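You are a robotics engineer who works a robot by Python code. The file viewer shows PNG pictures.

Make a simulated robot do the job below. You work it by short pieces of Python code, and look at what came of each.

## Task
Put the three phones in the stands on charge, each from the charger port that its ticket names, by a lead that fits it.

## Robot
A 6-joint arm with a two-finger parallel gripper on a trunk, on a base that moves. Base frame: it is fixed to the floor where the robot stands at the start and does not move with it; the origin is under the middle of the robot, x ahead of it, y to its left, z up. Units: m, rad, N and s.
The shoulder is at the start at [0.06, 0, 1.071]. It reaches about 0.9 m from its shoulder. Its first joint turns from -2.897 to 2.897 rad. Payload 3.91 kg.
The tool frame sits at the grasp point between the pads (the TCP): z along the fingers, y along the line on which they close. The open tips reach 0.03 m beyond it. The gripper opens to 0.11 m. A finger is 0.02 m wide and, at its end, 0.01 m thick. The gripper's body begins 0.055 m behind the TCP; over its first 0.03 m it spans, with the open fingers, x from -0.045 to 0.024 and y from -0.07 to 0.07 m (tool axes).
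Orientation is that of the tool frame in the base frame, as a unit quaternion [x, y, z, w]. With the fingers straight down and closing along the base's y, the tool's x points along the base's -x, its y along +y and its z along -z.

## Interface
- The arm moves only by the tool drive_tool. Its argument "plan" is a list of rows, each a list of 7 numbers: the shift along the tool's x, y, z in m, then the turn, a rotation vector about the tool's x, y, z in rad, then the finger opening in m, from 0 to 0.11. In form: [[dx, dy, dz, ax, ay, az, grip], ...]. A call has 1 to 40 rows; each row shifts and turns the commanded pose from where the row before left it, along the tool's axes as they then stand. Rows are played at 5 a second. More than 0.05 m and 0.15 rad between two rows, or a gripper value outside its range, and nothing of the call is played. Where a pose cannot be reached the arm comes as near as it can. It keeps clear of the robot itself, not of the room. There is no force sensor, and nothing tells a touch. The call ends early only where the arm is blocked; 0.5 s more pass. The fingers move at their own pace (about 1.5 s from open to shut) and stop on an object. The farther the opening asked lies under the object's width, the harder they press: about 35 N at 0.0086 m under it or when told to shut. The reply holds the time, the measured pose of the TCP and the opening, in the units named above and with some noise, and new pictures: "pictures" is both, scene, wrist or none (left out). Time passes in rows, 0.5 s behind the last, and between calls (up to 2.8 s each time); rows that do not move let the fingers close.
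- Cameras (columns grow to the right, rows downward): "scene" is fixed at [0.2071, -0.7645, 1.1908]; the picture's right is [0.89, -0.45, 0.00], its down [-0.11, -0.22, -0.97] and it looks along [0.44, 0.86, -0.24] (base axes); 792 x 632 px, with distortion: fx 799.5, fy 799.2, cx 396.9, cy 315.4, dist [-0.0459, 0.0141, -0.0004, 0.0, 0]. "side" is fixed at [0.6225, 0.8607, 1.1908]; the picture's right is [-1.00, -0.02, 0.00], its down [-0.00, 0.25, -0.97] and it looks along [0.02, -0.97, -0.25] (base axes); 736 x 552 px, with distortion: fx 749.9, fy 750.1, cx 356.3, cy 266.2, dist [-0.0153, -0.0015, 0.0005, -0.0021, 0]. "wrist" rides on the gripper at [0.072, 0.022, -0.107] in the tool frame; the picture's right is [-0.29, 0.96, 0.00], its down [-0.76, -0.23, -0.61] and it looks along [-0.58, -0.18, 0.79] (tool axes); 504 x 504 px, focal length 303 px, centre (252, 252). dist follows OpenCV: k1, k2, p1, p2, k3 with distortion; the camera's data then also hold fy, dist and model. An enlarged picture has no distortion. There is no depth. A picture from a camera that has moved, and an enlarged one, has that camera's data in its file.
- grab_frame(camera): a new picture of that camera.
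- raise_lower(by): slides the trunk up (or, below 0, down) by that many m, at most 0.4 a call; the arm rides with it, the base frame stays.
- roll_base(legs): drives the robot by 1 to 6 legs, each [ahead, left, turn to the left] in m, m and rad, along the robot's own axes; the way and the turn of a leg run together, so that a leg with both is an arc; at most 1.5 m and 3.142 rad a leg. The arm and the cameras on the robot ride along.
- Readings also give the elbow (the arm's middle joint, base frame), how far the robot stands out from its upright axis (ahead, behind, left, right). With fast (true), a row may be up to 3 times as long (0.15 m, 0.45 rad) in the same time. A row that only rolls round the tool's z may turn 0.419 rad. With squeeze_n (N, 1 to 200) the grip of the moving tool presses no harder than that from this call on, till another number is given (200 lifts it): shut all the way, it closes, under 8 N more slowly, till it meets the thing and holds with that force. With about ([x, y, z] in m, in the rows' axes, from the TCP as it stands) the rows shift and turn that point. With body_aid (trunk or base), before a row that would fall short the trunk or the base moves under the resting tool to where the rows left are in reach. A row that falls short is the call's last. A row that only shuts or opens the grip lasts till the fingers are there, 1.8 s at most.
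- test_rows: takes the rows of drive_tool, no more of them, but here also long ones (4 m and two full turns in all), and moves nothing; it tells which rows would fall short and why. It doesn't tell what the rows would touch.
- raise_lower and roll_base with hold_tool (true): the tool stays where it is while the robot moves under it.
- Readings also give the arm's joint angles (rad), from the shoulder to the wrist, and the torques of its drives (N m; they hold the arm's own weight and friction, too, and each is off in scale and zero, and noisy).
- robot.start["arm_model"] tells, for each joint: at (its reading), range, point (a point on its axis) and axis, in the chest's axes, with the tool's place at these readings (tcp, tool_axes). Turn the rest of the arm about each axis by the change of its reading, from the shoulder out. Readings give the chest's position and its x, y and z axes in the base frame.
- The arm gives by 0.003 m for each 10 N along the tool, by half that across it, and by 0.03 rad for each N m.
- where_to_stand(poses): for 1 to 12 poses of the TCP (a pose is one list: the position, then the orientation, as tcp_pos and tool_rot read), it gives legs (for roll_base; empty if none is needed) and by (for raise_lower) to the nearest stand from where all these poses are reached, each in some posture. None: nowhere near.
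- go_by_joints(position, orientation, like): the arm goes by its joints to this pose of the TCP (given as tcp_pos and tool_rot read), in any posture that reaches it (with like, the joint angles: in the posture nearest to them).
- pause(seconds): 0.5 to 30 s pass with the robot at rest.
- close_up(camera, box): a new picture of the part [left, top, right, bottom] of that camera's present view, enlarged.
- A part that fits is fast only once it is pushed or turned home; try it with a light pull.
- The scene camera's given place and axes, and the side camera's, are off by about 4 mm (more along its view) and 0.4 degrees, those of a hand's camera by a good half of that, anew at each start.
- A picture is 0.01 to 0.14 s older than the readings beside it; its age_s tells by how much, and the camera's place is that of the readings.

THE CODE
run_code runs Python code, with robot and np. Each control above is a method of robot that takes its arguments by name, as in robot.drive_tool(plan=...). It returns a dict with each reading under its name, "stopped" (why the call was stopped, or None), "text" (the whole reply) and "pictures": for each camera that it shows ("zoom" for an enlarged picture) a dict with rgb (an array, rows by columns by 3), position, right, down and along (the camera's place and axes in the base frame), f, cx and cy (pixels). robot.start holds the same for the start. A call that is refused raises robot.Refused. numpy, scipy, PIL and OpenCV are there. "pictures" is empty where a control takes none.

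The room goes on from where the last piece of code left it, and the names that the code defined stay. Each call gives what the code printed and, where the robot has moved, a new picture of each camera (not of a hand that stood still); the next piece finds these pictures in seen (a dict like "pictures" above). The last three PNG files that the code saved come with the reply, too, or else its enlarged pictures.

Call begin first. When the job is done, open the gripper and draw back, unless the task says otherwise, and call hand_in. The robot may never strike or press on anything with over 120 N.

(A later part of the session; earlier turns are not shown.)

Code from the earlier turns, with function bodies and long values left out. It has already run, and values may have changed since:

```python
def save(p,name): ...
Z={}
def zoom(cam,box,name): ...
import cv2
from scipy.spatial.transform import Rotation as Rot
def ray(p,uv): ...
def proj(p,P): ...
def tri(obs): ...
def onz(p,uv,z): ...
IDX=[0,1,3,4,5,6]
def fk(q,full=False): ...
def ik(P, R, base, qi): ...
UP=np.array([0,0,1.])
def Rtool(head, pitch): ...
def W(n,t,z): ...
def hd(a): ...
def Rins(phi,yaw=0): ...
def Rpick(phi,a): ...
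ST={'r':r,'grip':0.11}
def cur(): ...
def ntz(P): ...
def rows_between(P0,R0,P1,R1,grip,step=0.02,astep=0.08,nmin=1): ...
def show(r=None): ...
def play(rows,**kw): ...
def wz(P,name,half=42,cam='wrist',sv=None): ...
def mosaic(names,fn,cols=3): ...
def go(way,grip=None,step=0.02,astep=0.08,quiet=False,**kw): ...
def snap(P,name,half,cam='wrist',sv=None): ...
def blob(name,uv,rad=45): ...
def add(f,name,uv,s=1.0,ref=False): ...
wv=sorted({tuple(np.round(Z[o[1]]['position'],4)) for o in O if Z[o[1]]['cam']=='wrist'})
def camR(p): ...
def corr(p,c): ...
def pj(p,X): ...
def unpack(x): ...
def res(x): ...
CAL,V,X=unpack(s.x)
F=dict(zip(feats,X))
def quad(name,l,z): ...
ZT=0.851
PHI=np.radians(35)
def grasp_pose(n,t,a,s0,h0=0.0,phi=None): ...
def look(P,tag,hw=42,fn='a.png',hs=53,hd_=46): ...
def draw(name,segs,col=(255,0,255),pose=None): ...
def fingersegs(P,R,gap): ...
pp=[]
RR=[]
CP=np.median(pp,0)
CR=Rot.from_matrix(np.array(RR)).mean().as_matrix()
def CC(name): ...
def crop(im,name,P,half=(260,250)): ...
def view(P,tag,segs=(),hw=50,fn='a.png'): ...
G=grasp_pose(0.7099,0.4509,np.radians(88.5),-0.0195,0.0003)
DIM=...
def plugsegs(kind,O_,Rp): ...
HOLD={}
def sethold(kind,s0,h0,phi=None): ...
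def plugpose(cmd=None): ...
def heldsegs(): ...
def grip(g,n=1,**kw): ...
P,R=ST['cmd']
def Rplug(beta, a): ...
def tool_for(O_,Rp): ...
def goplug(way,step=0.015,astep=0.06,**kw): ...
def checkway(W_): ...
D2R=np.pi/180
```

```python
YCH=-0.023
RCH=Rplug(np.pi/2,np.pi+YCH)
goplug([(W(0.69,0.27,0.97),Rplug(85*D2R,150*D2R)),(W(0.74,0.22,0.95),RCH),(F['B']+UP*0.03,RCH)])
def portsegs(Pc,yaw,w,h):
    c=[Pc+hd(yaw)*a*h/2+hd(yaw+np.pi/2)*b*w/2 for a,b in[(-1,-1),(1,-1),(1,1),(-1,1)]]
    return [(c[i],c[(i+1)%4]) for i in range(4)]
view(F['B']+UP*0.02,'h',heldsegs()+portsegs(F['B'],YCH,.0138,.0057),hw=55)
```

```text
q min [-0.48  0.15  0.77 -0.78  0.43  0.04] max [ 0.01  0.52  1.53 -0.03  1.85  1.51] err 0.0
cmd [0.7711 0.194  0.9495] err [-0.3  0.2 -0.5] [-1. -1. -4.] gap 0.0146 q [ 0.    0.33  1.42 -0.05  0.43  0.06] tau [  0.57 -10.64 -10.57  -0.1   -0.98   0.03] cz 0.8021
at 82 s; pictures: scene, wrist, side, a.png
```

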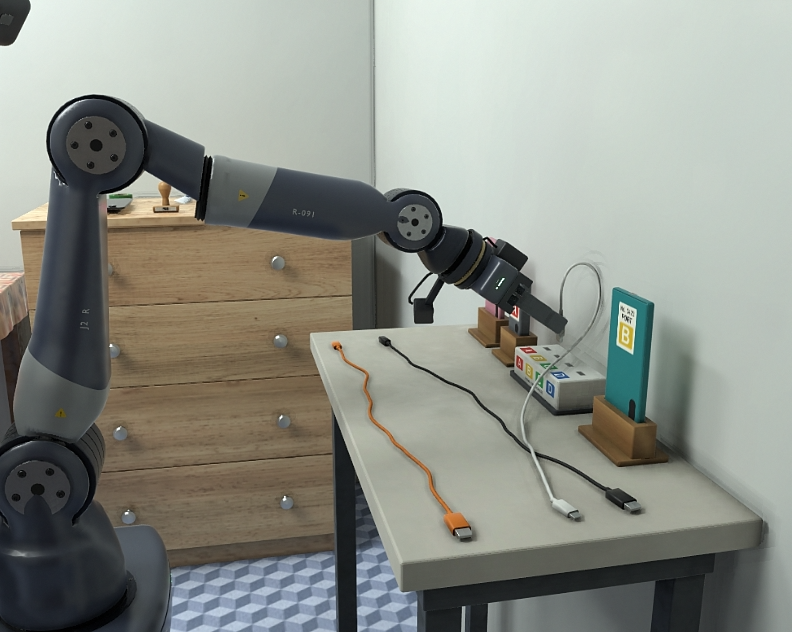

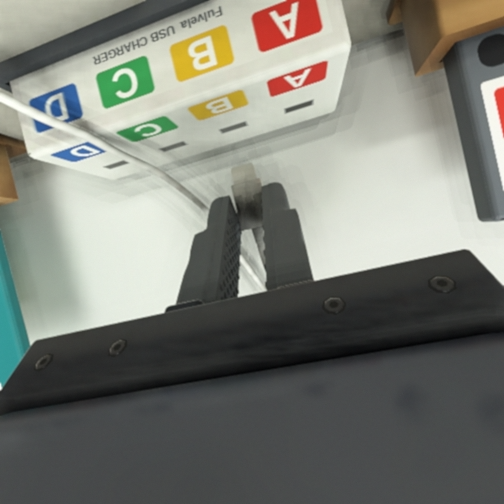

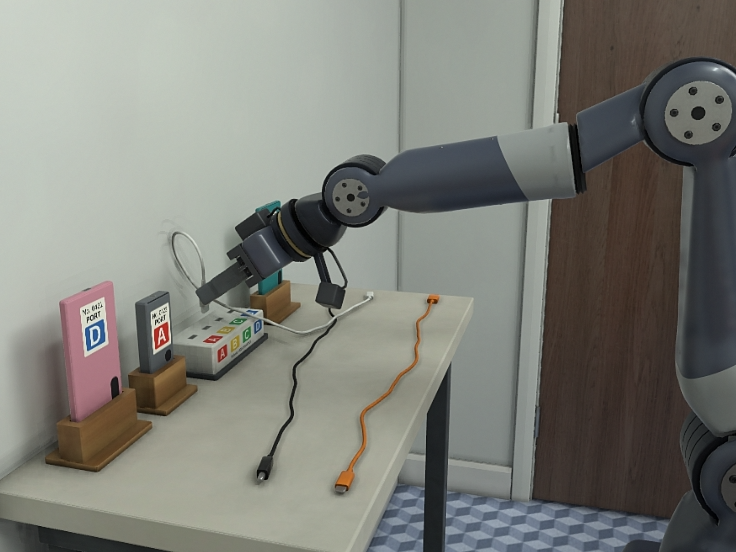

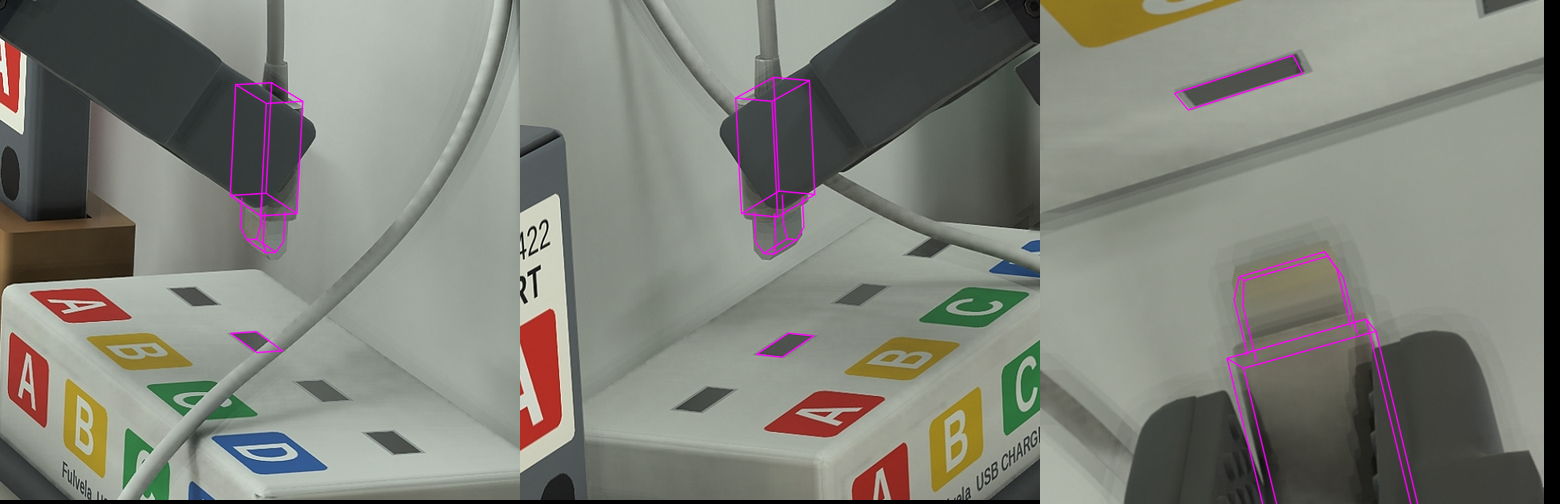

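```python
def big(name,P,segs,mm=22,size=500,col=(255,0,255)):
    p=CC(name); u,v=pj(p,P); dist=(P-p['position'])@p['along']; half=mm*1e-3*p['f']/dist; k=size/(2*half)
    M=np.array([[k,0,size/2-k*u],[0,k,size/2-k*v]])
    im=cv2.warpAffine(np.ascontiguousarray(Z[name]['rgb']),M,(size,size),flags=cv2.INTER_CUBIC)
    q=dict(p); q['f']=p['f']*k; q['cx']=size/2+k*(p['cx']-u); q['cy']=size/2+k*(p['cy']-v)
    BIG[name]=q
    for a,b in segs:
        A,B=pj(q,a),pj(q,b); cv2.line(im,tuple(int(round(v*16)) for v in A),tuple(int(round(v*16)) for v in B),col,1,cv2.LINE_AA,4)
    return im
BIG={}
def fine(P,tag,segs=(),mm=18,hw=42,fn='a.png',new=True,both=True):
    if new: look(P,tag,hw=hw)
    ims=[big(tag+k,P,segs,mm) for k in('_sc','_sd','_w')]
    if both and len(segs): ims=[big(tag+k,P,(),mm) for k in('_sc','_sd','_w')]+ims
    mosaic(ims,fn,cols=3)
def adj(ds=0,dw=0,dh=0): HOLD['o']=HOLD['o']+HOLD['R']@np.array([ds,dw,dh])*1e-3
adj(ds=1.0)
goplug([(F['B']+UP*0.0115,RCH)],step=0.006)
fine(F['B']+UP*0.008,'h',heldsegs()+portsegs(F['B'],YCH,.0138,.0057))
```

```text
cmd [0.7711 0.194  0.932 ] err [-0.4  0.4 -1.1] [-2.  1. -7.] gap 0.0146 q [ 0.    0.34  1.46 -0.06  0.38  0.07] tau [  0.16 -10.19 -10.8   -0.08  -0.89   0.  ] cz 0.8021
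at 83 s; pictures: scene, wrist, side, a.png
```

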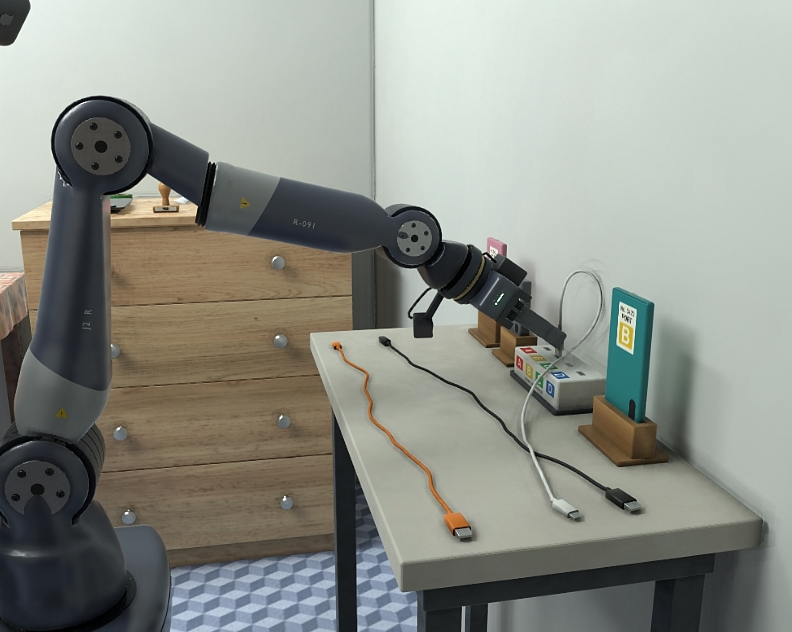

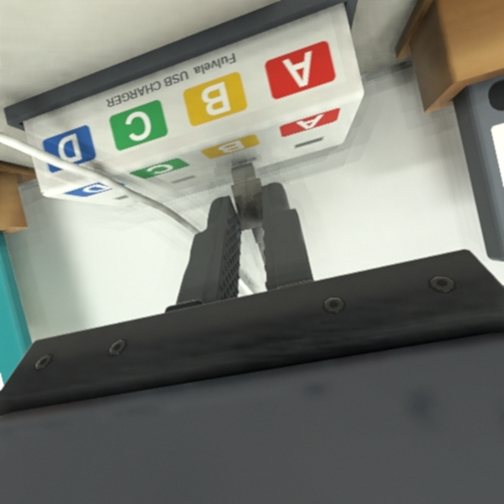

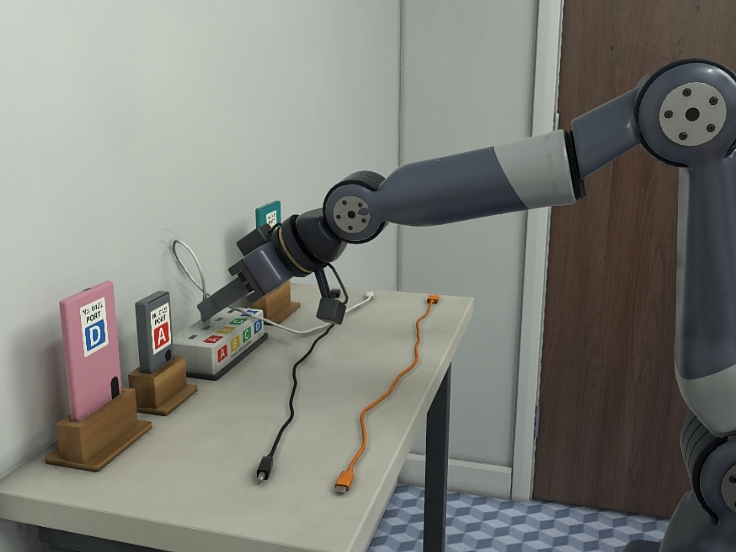

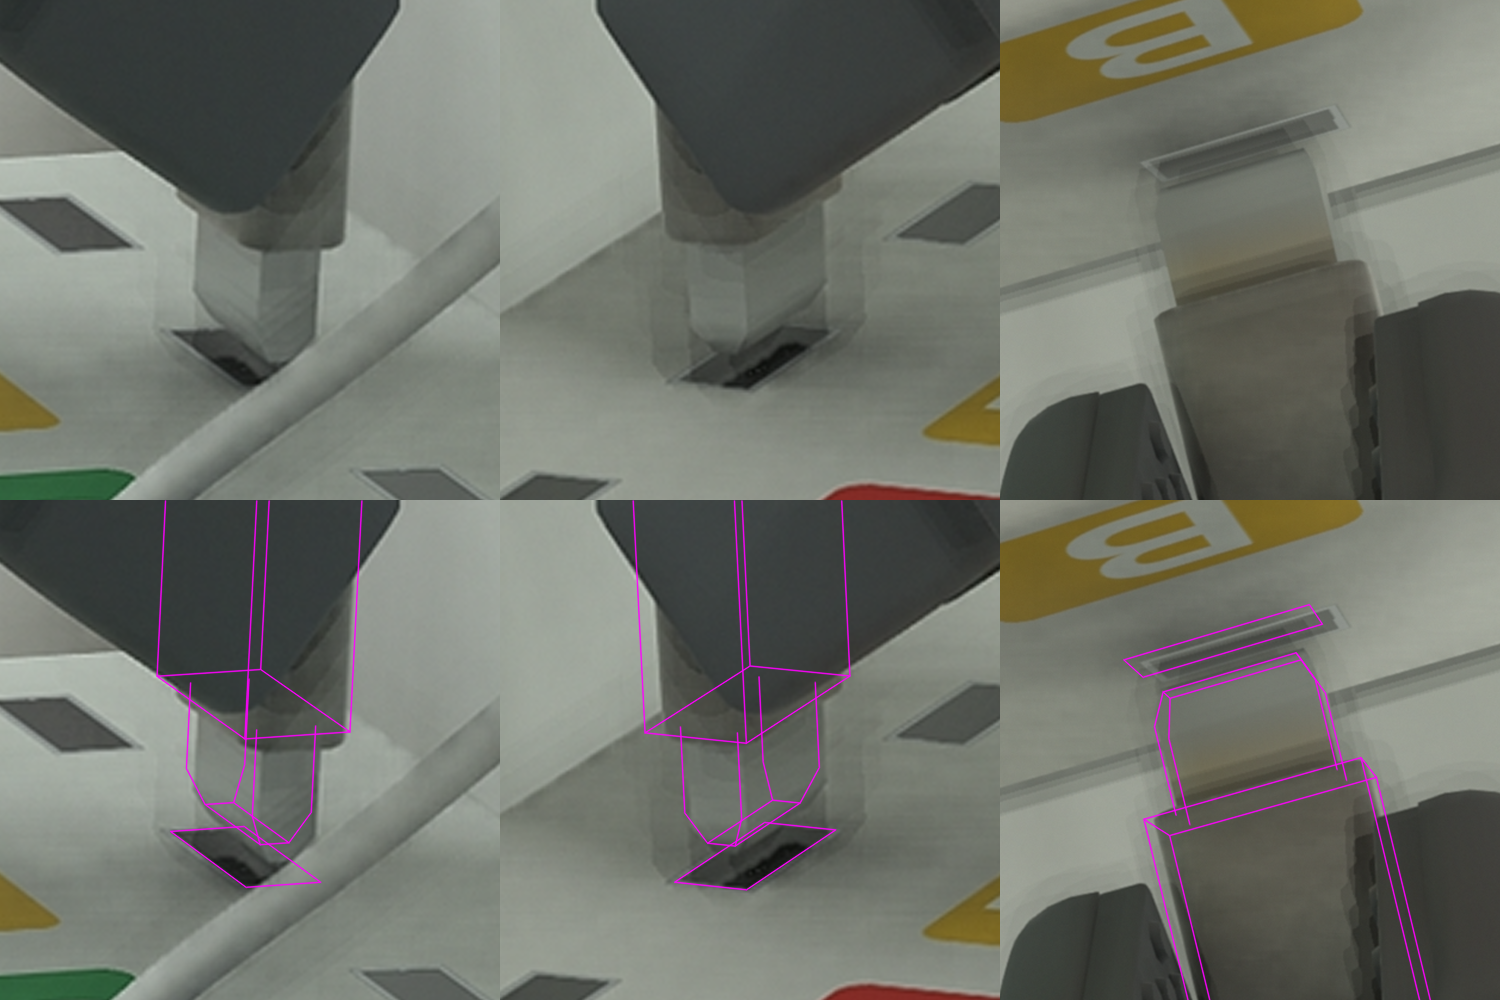

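```python
def nudge(dn=0,dt=0,dz=0,step=0.002,**kw):
    P,R=ST['cmd']; return go([(P+W(dn,dt,dz)*1e-3,R)],step=step,**kw)
nudge(dt=1.3)
fine(F['B']+UP*0.008,'h',heldsegs()+portsegs(F['B'],YCH,.0138,.0057))
```

```text
cmd [0.7711 0.1953 0.932 ] err [-0.7 -0.2 -1.3] [-3. -1. -5.] gap 0.0146 q [ 0.    0.34  1.46 -0.06  0.38  0.07] tau [  0.05 -10.65 -10.22  -0.06  -0.82   0.02] cz 0.8021
at 84 s; pictures: scene, wrist, side, a.png
```

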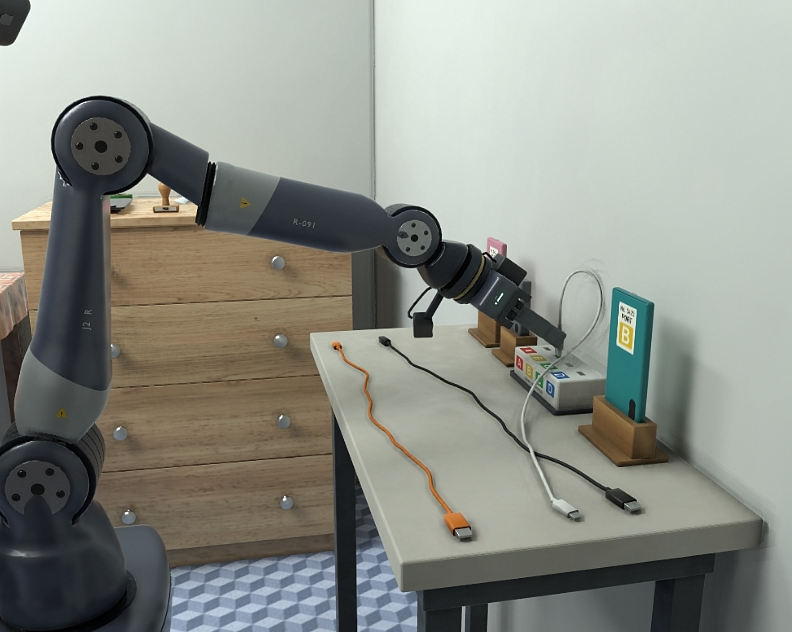

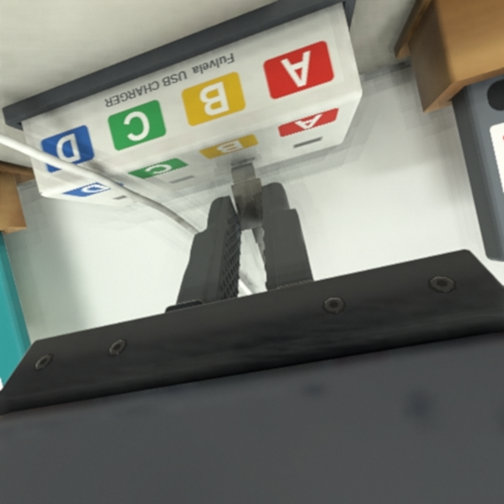

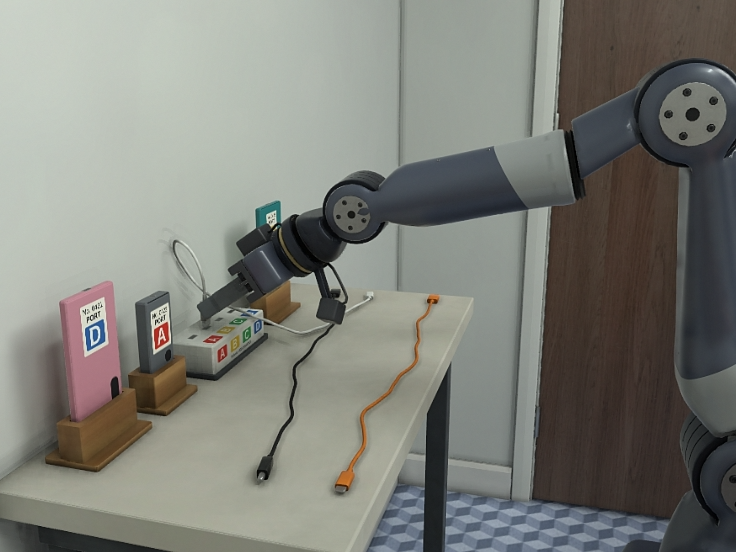

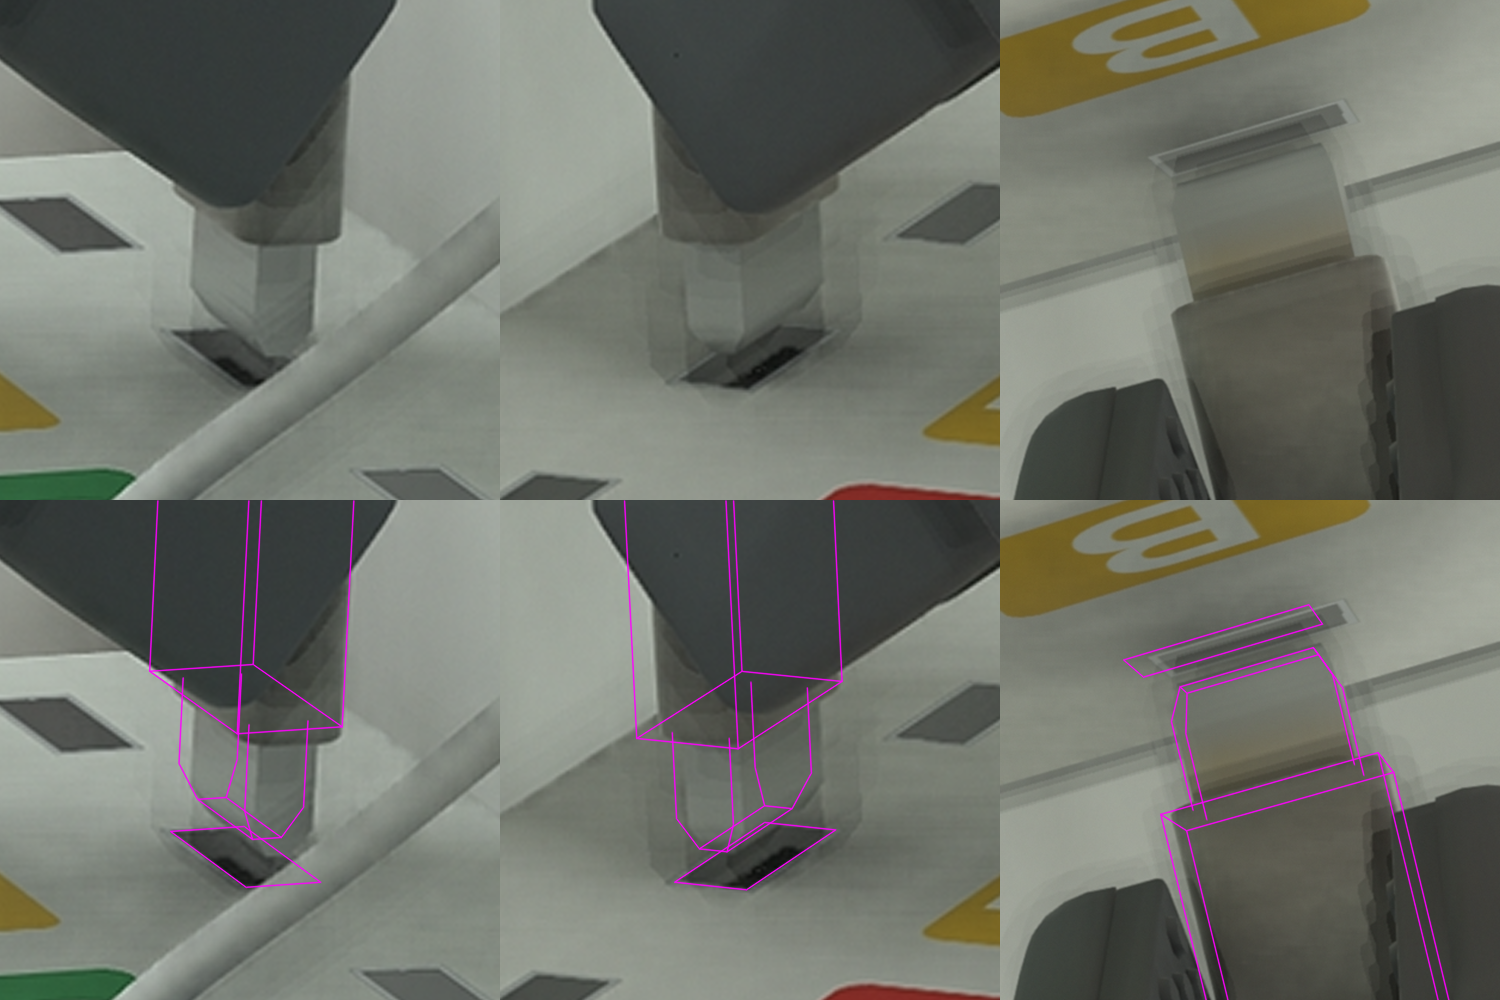

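```python
nudge(dt=0.6)
nudge(dz=-4.5,step=0.001)
fine(F['B']+UP*0.008,'h',(),both=False)
```

```text
cmd [0.7711 0.1959 0.932 ] err [ 0.2 -2.3 -1.2] [-2. -1. -2.] gap 0.0146 q [ 0.    0.34  1.46 -0.06  0.38  0.07] tau [  0.19 -10.2  -10.9   -0.07  -0.99  -0.01] cz 0.8021
cmd [0.7711 0.1959 0.9275] err [-1.4 -0.9 -0.9] [-4.  1. -8.] gap 0.0146 q [ 0.    0.34  1.47 -0.07  0.37  0.08] tau [-0.21 -9.51 -9.24  0.   -0.77  0.07] cz 0.8022
at 85 s; pictures: scene, wrist, side, a.png
```

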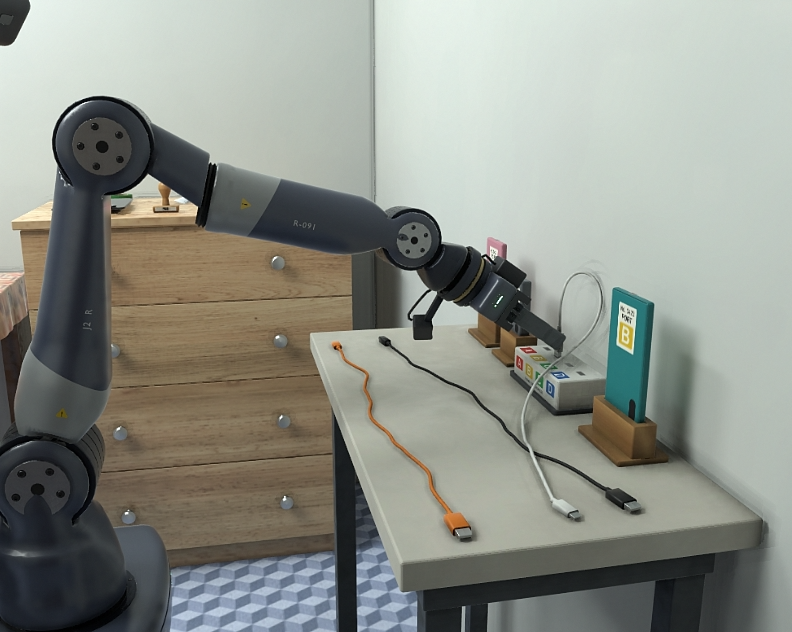

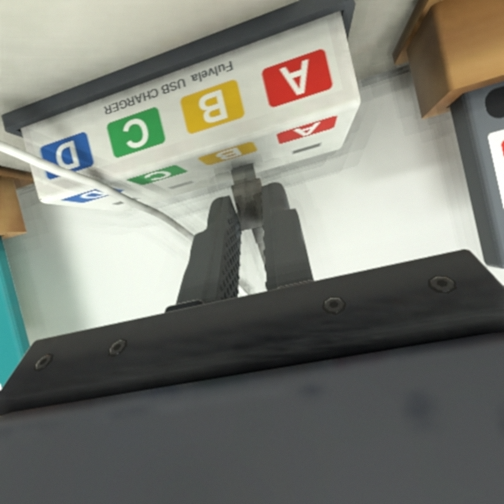

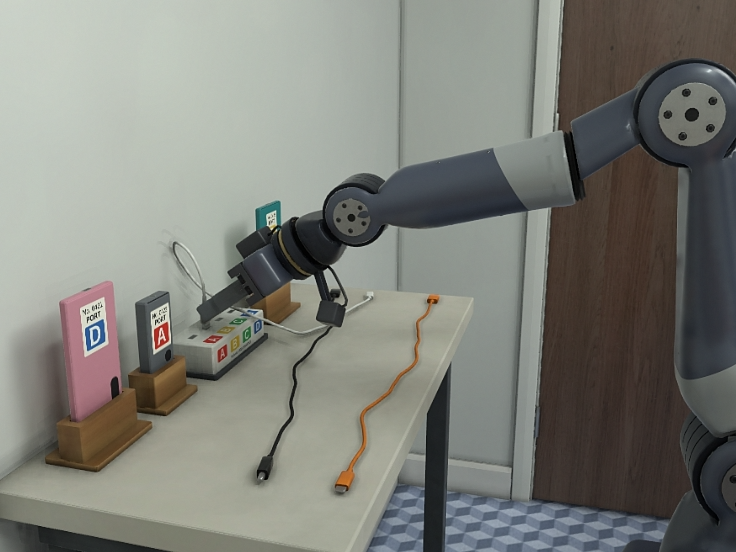

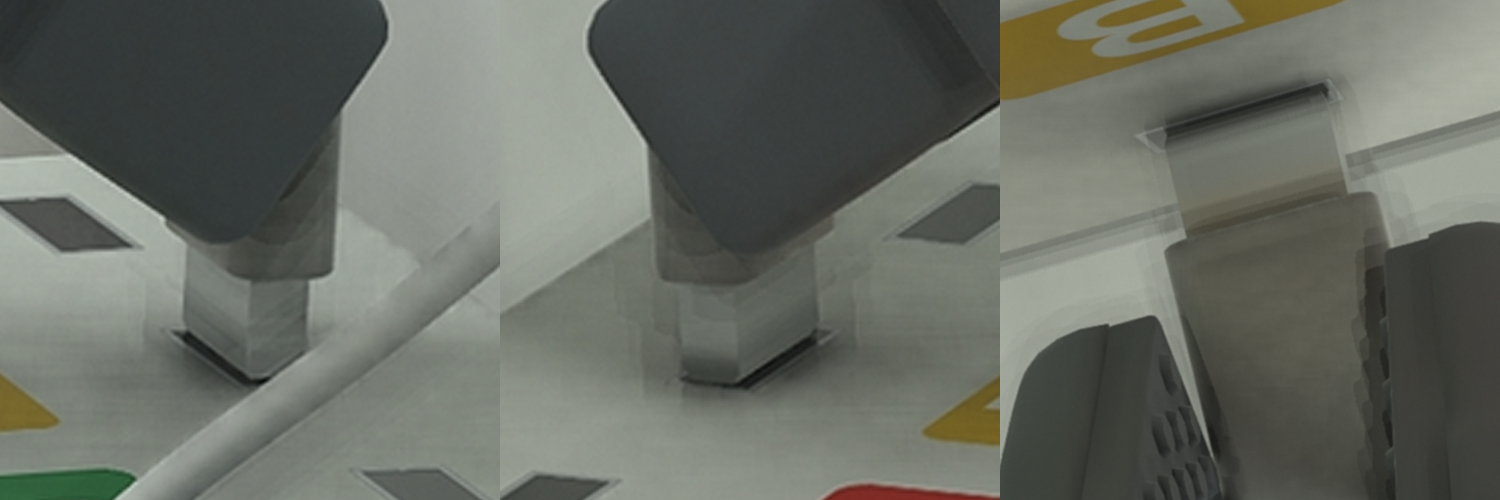

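```python
nudge(dt=-0.3,dz=-3,step=0.001)
fine(F['B']+UP*0.008,'h',(),both=False)
```

```text
cmd [0.7711 0.1956 0.9245] err [-1.  -1.3  2.3] [-0. -8. -4.] gap 0.0146 q [ 0.    0.35  1.47 -0.06  0.36  0.07] tau [ 1.59 -8.14 -6.71  0.05 -0.15 -0.12] cz 0.8022
at 86 s; pictures: scene, wrist, side, a.png
```

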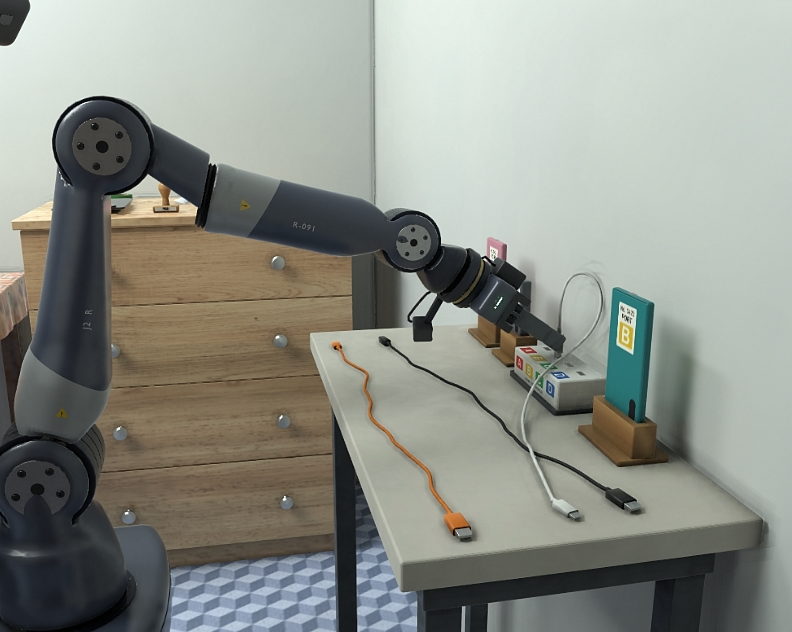

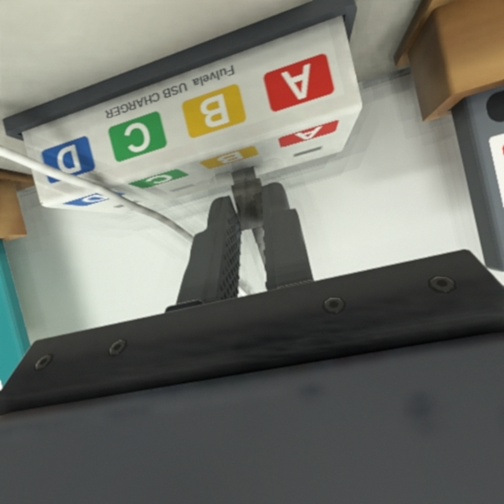

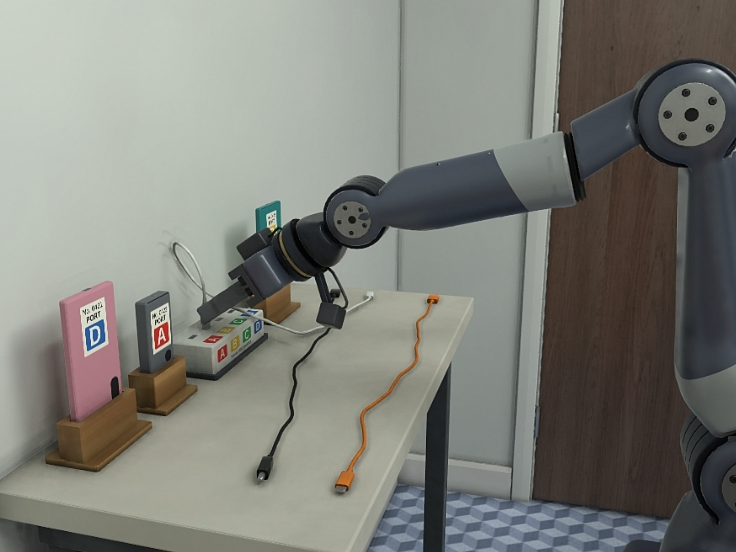

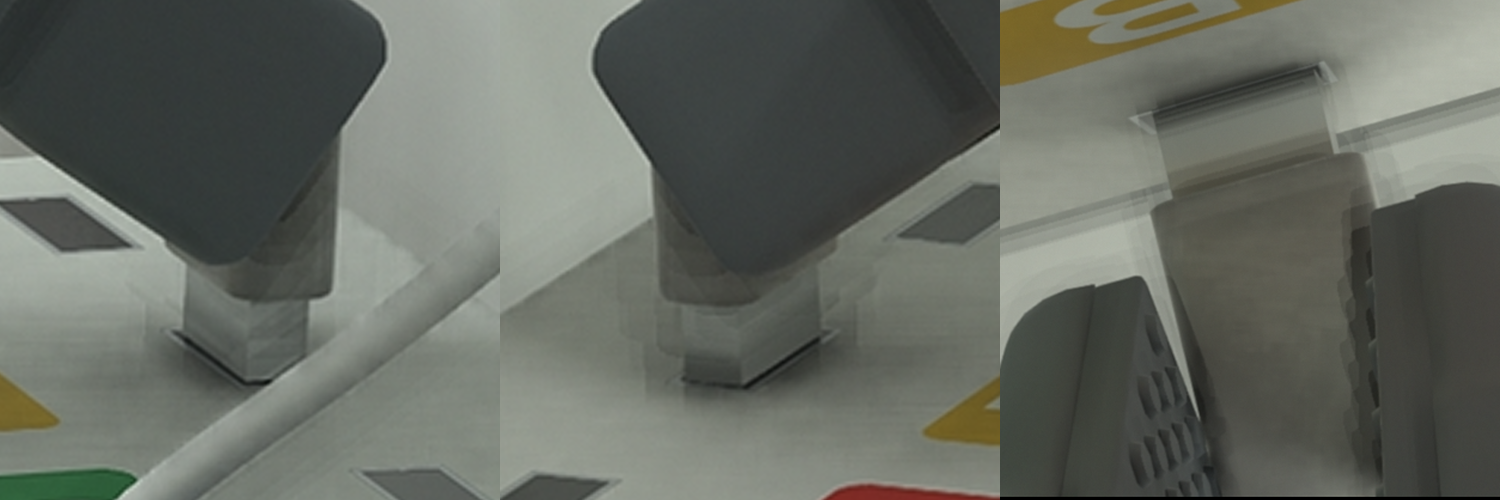

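```python
nudge(dz=-5,step=0.001)
fine(F['B']+UP*0.008,'h',(),both=False)
```

```text
cmd [0.7711 0.1956 0.9195] err [ 0.1 -0.9  5.5] [ -3. -15.  -6.] gap 0.0146 q [ 0.    0.35  1.48 -0.08  0.34  0.09] tau [-0.07 -5.73 -2.94  0.27  0.73 -0.04] cz 0.8022
at 88 s; pictures: scene, wrist, side, a.png
```

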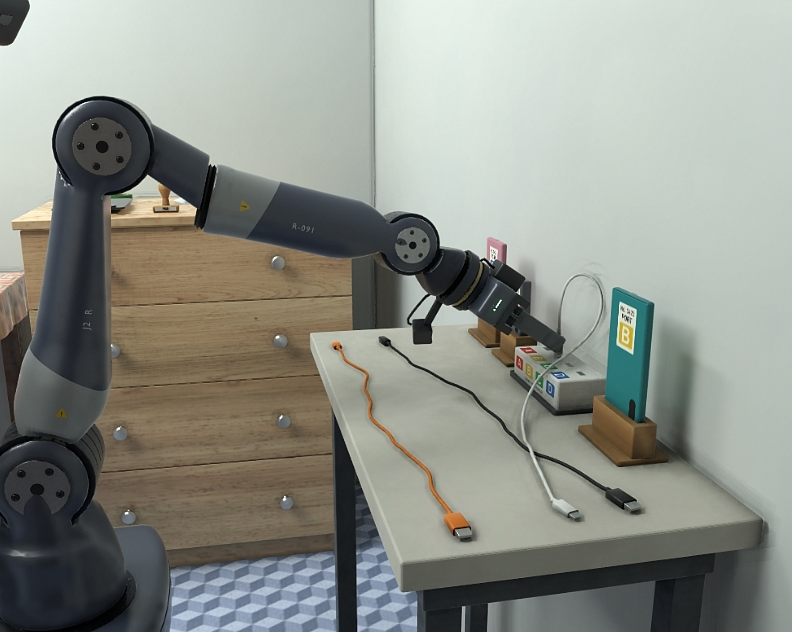

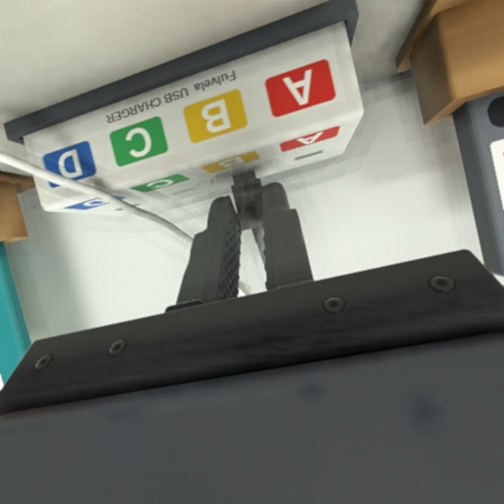

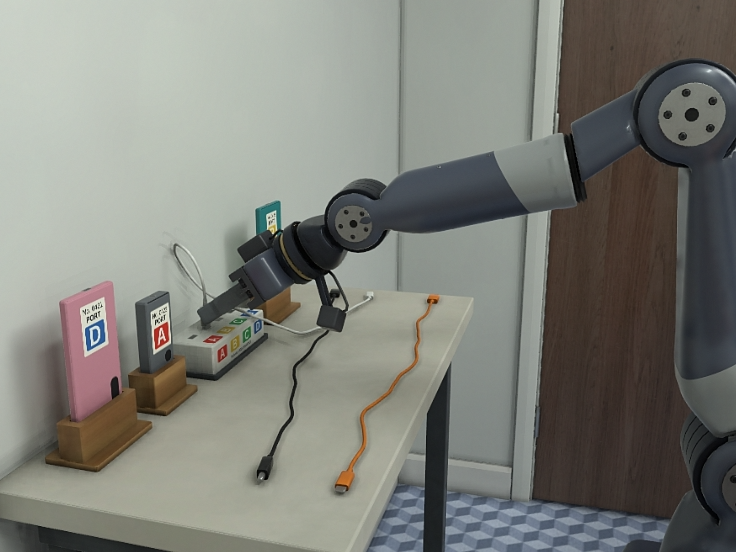

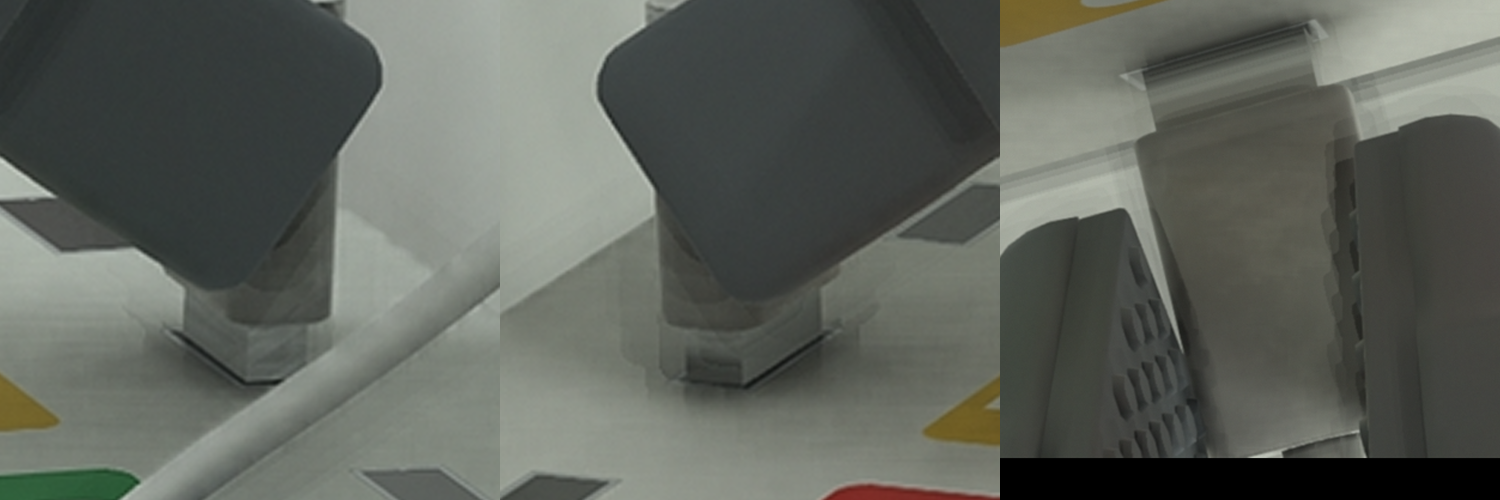

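```python
def tweak(dn=0,dt=0,dz=0,rn=0,rt=0,rz=0,step=0.001,about=None,**kw):
    P,R=ST['cmd']; c=plugpose()[0] if about is None else about
    Q=Rot.from_rotvec(W(rn,rt,rz)*1e-3).as_matrix()
    return go([(c+Q@(P-c)+W(dn,dt,dz)*1e-3,Q@R)],step=step,astep=0.01,**kw)
tweak(dn=1.0,rt=12)
fine(F['B']+UP*0.008,'h',(),both=False)
```

```text
cmd [0.7724 0.1956 0.9198] err [-0.7 -1.3  5.5] [  3. -14.   3.] gap 0.0146 q [ 0.01  0.35  1.47 -0.03  0.36  0.04] tau [ 0.14 -5.68 -4.14 -0.01  0.56  0.06] cz 0.8021
at 88 s; pictures: scene, wrist, side, a.png
```

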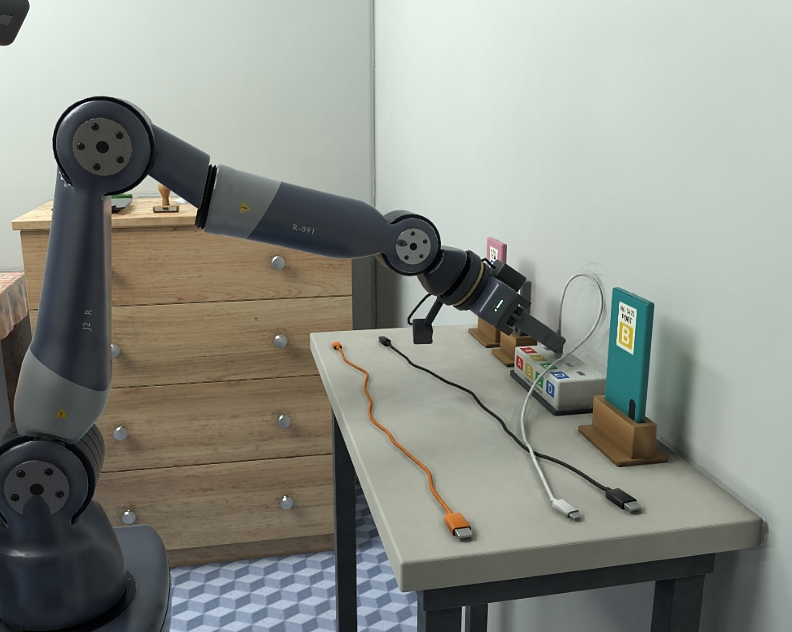

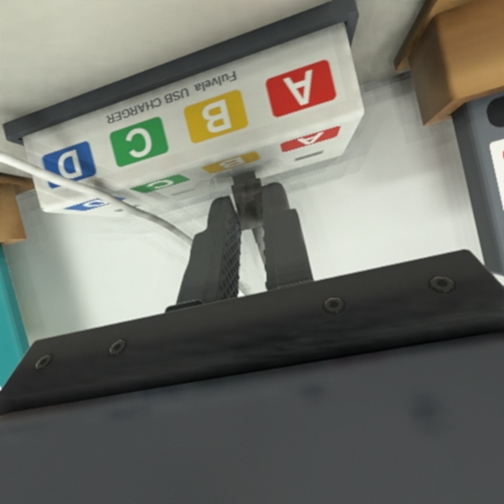

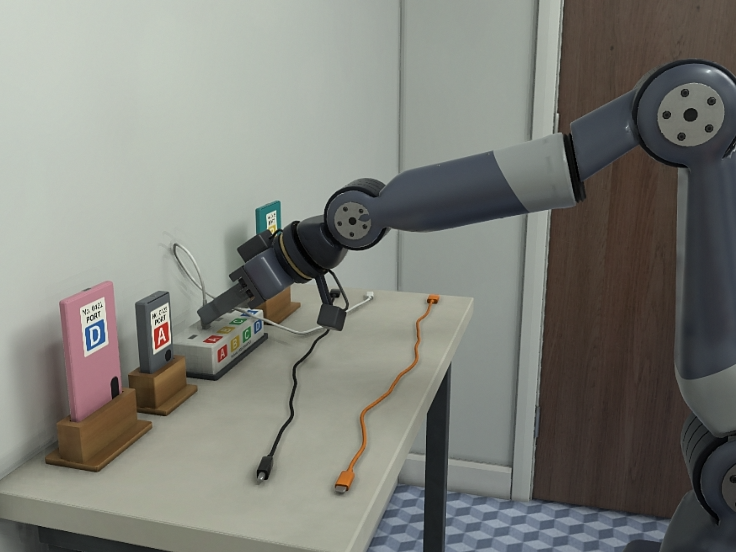

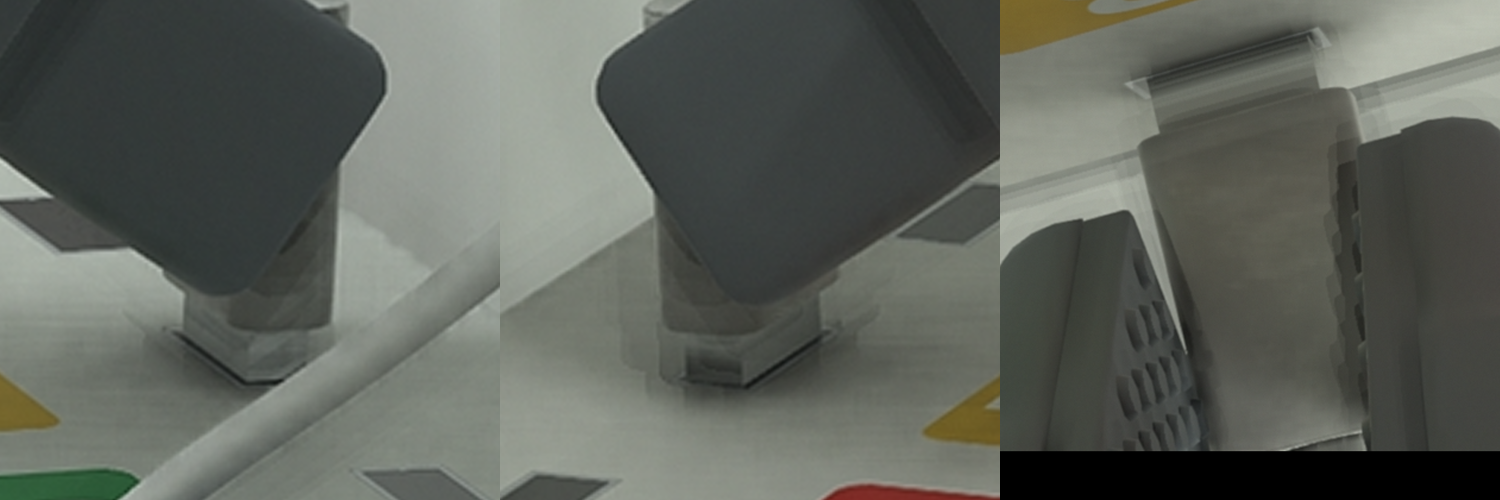

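```python
tweak(dn=1.5,dz=-4,rt=6)
fine(F['B']+UP*0.008,'h',(),both=False)
```

```text
cmd [0.7741 0.1956 0.916 ] err [-0.9 -1.2  5. ] [ -3. -12.   3.] gap 0.0146 q [ 0.    0.36  1.47 -0.04  0.36  0.05] tau [ 0.51 -5.92 -5.35  0.16  0.29 -0.08] cz 0.8021
at 90 s; pictures: scene, wrist, side, a.png
```

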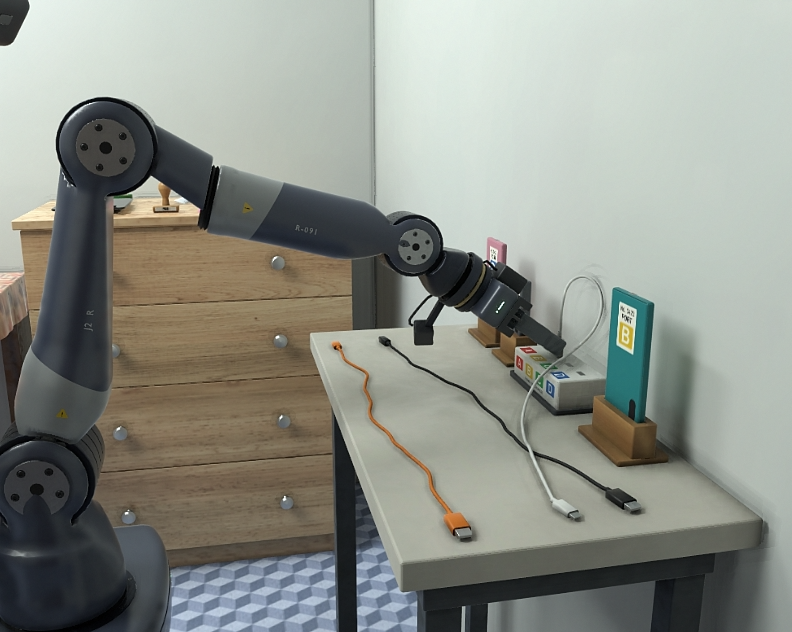

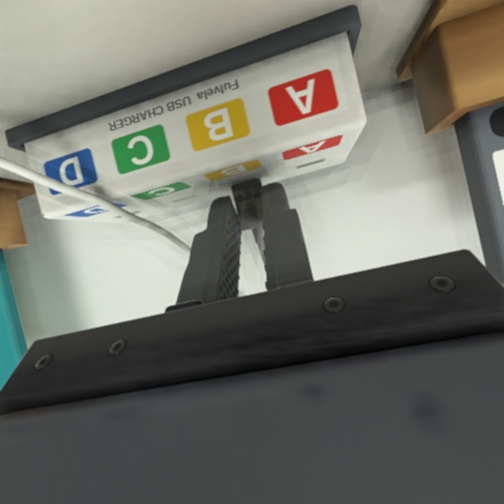

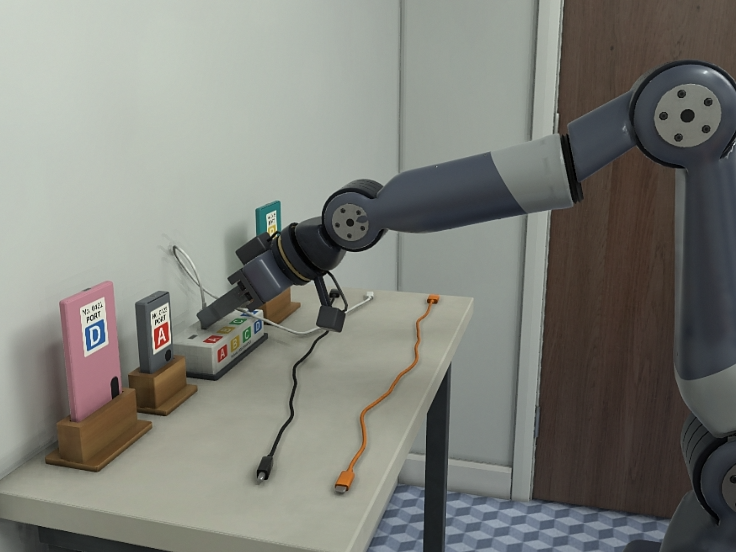

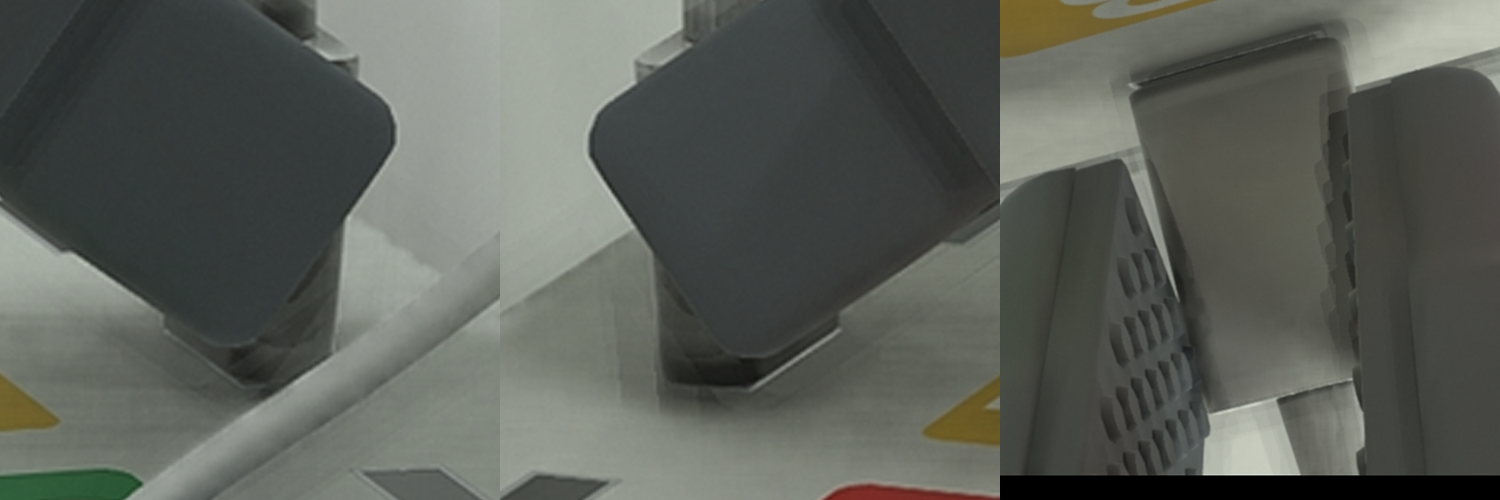

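```python
tweak(dn=0.3,dz=-4,rt=4)
fine(F['B']+UP*0.008,'h2',(),both=False)
mosaic([big(t+k,F['B']+UP*0.004,(),12) for t in('h','h2') for k in('_sc','_sd','_w')],'a.png')
```

```text
cmd [0.7745 0.1956 0.9121] err [-2.1 -1.1  7.9] [ -1. -20.   1.] gap 0.0146 q [ 0.01  0.36  1.47 -0.04  0.36  0.04] tau [ 0.62 -3.95 -1.64  0.15  0.93 -0.07] cz 0.8008
at 90 s; pictures: scene, wrist, side, a.png
```

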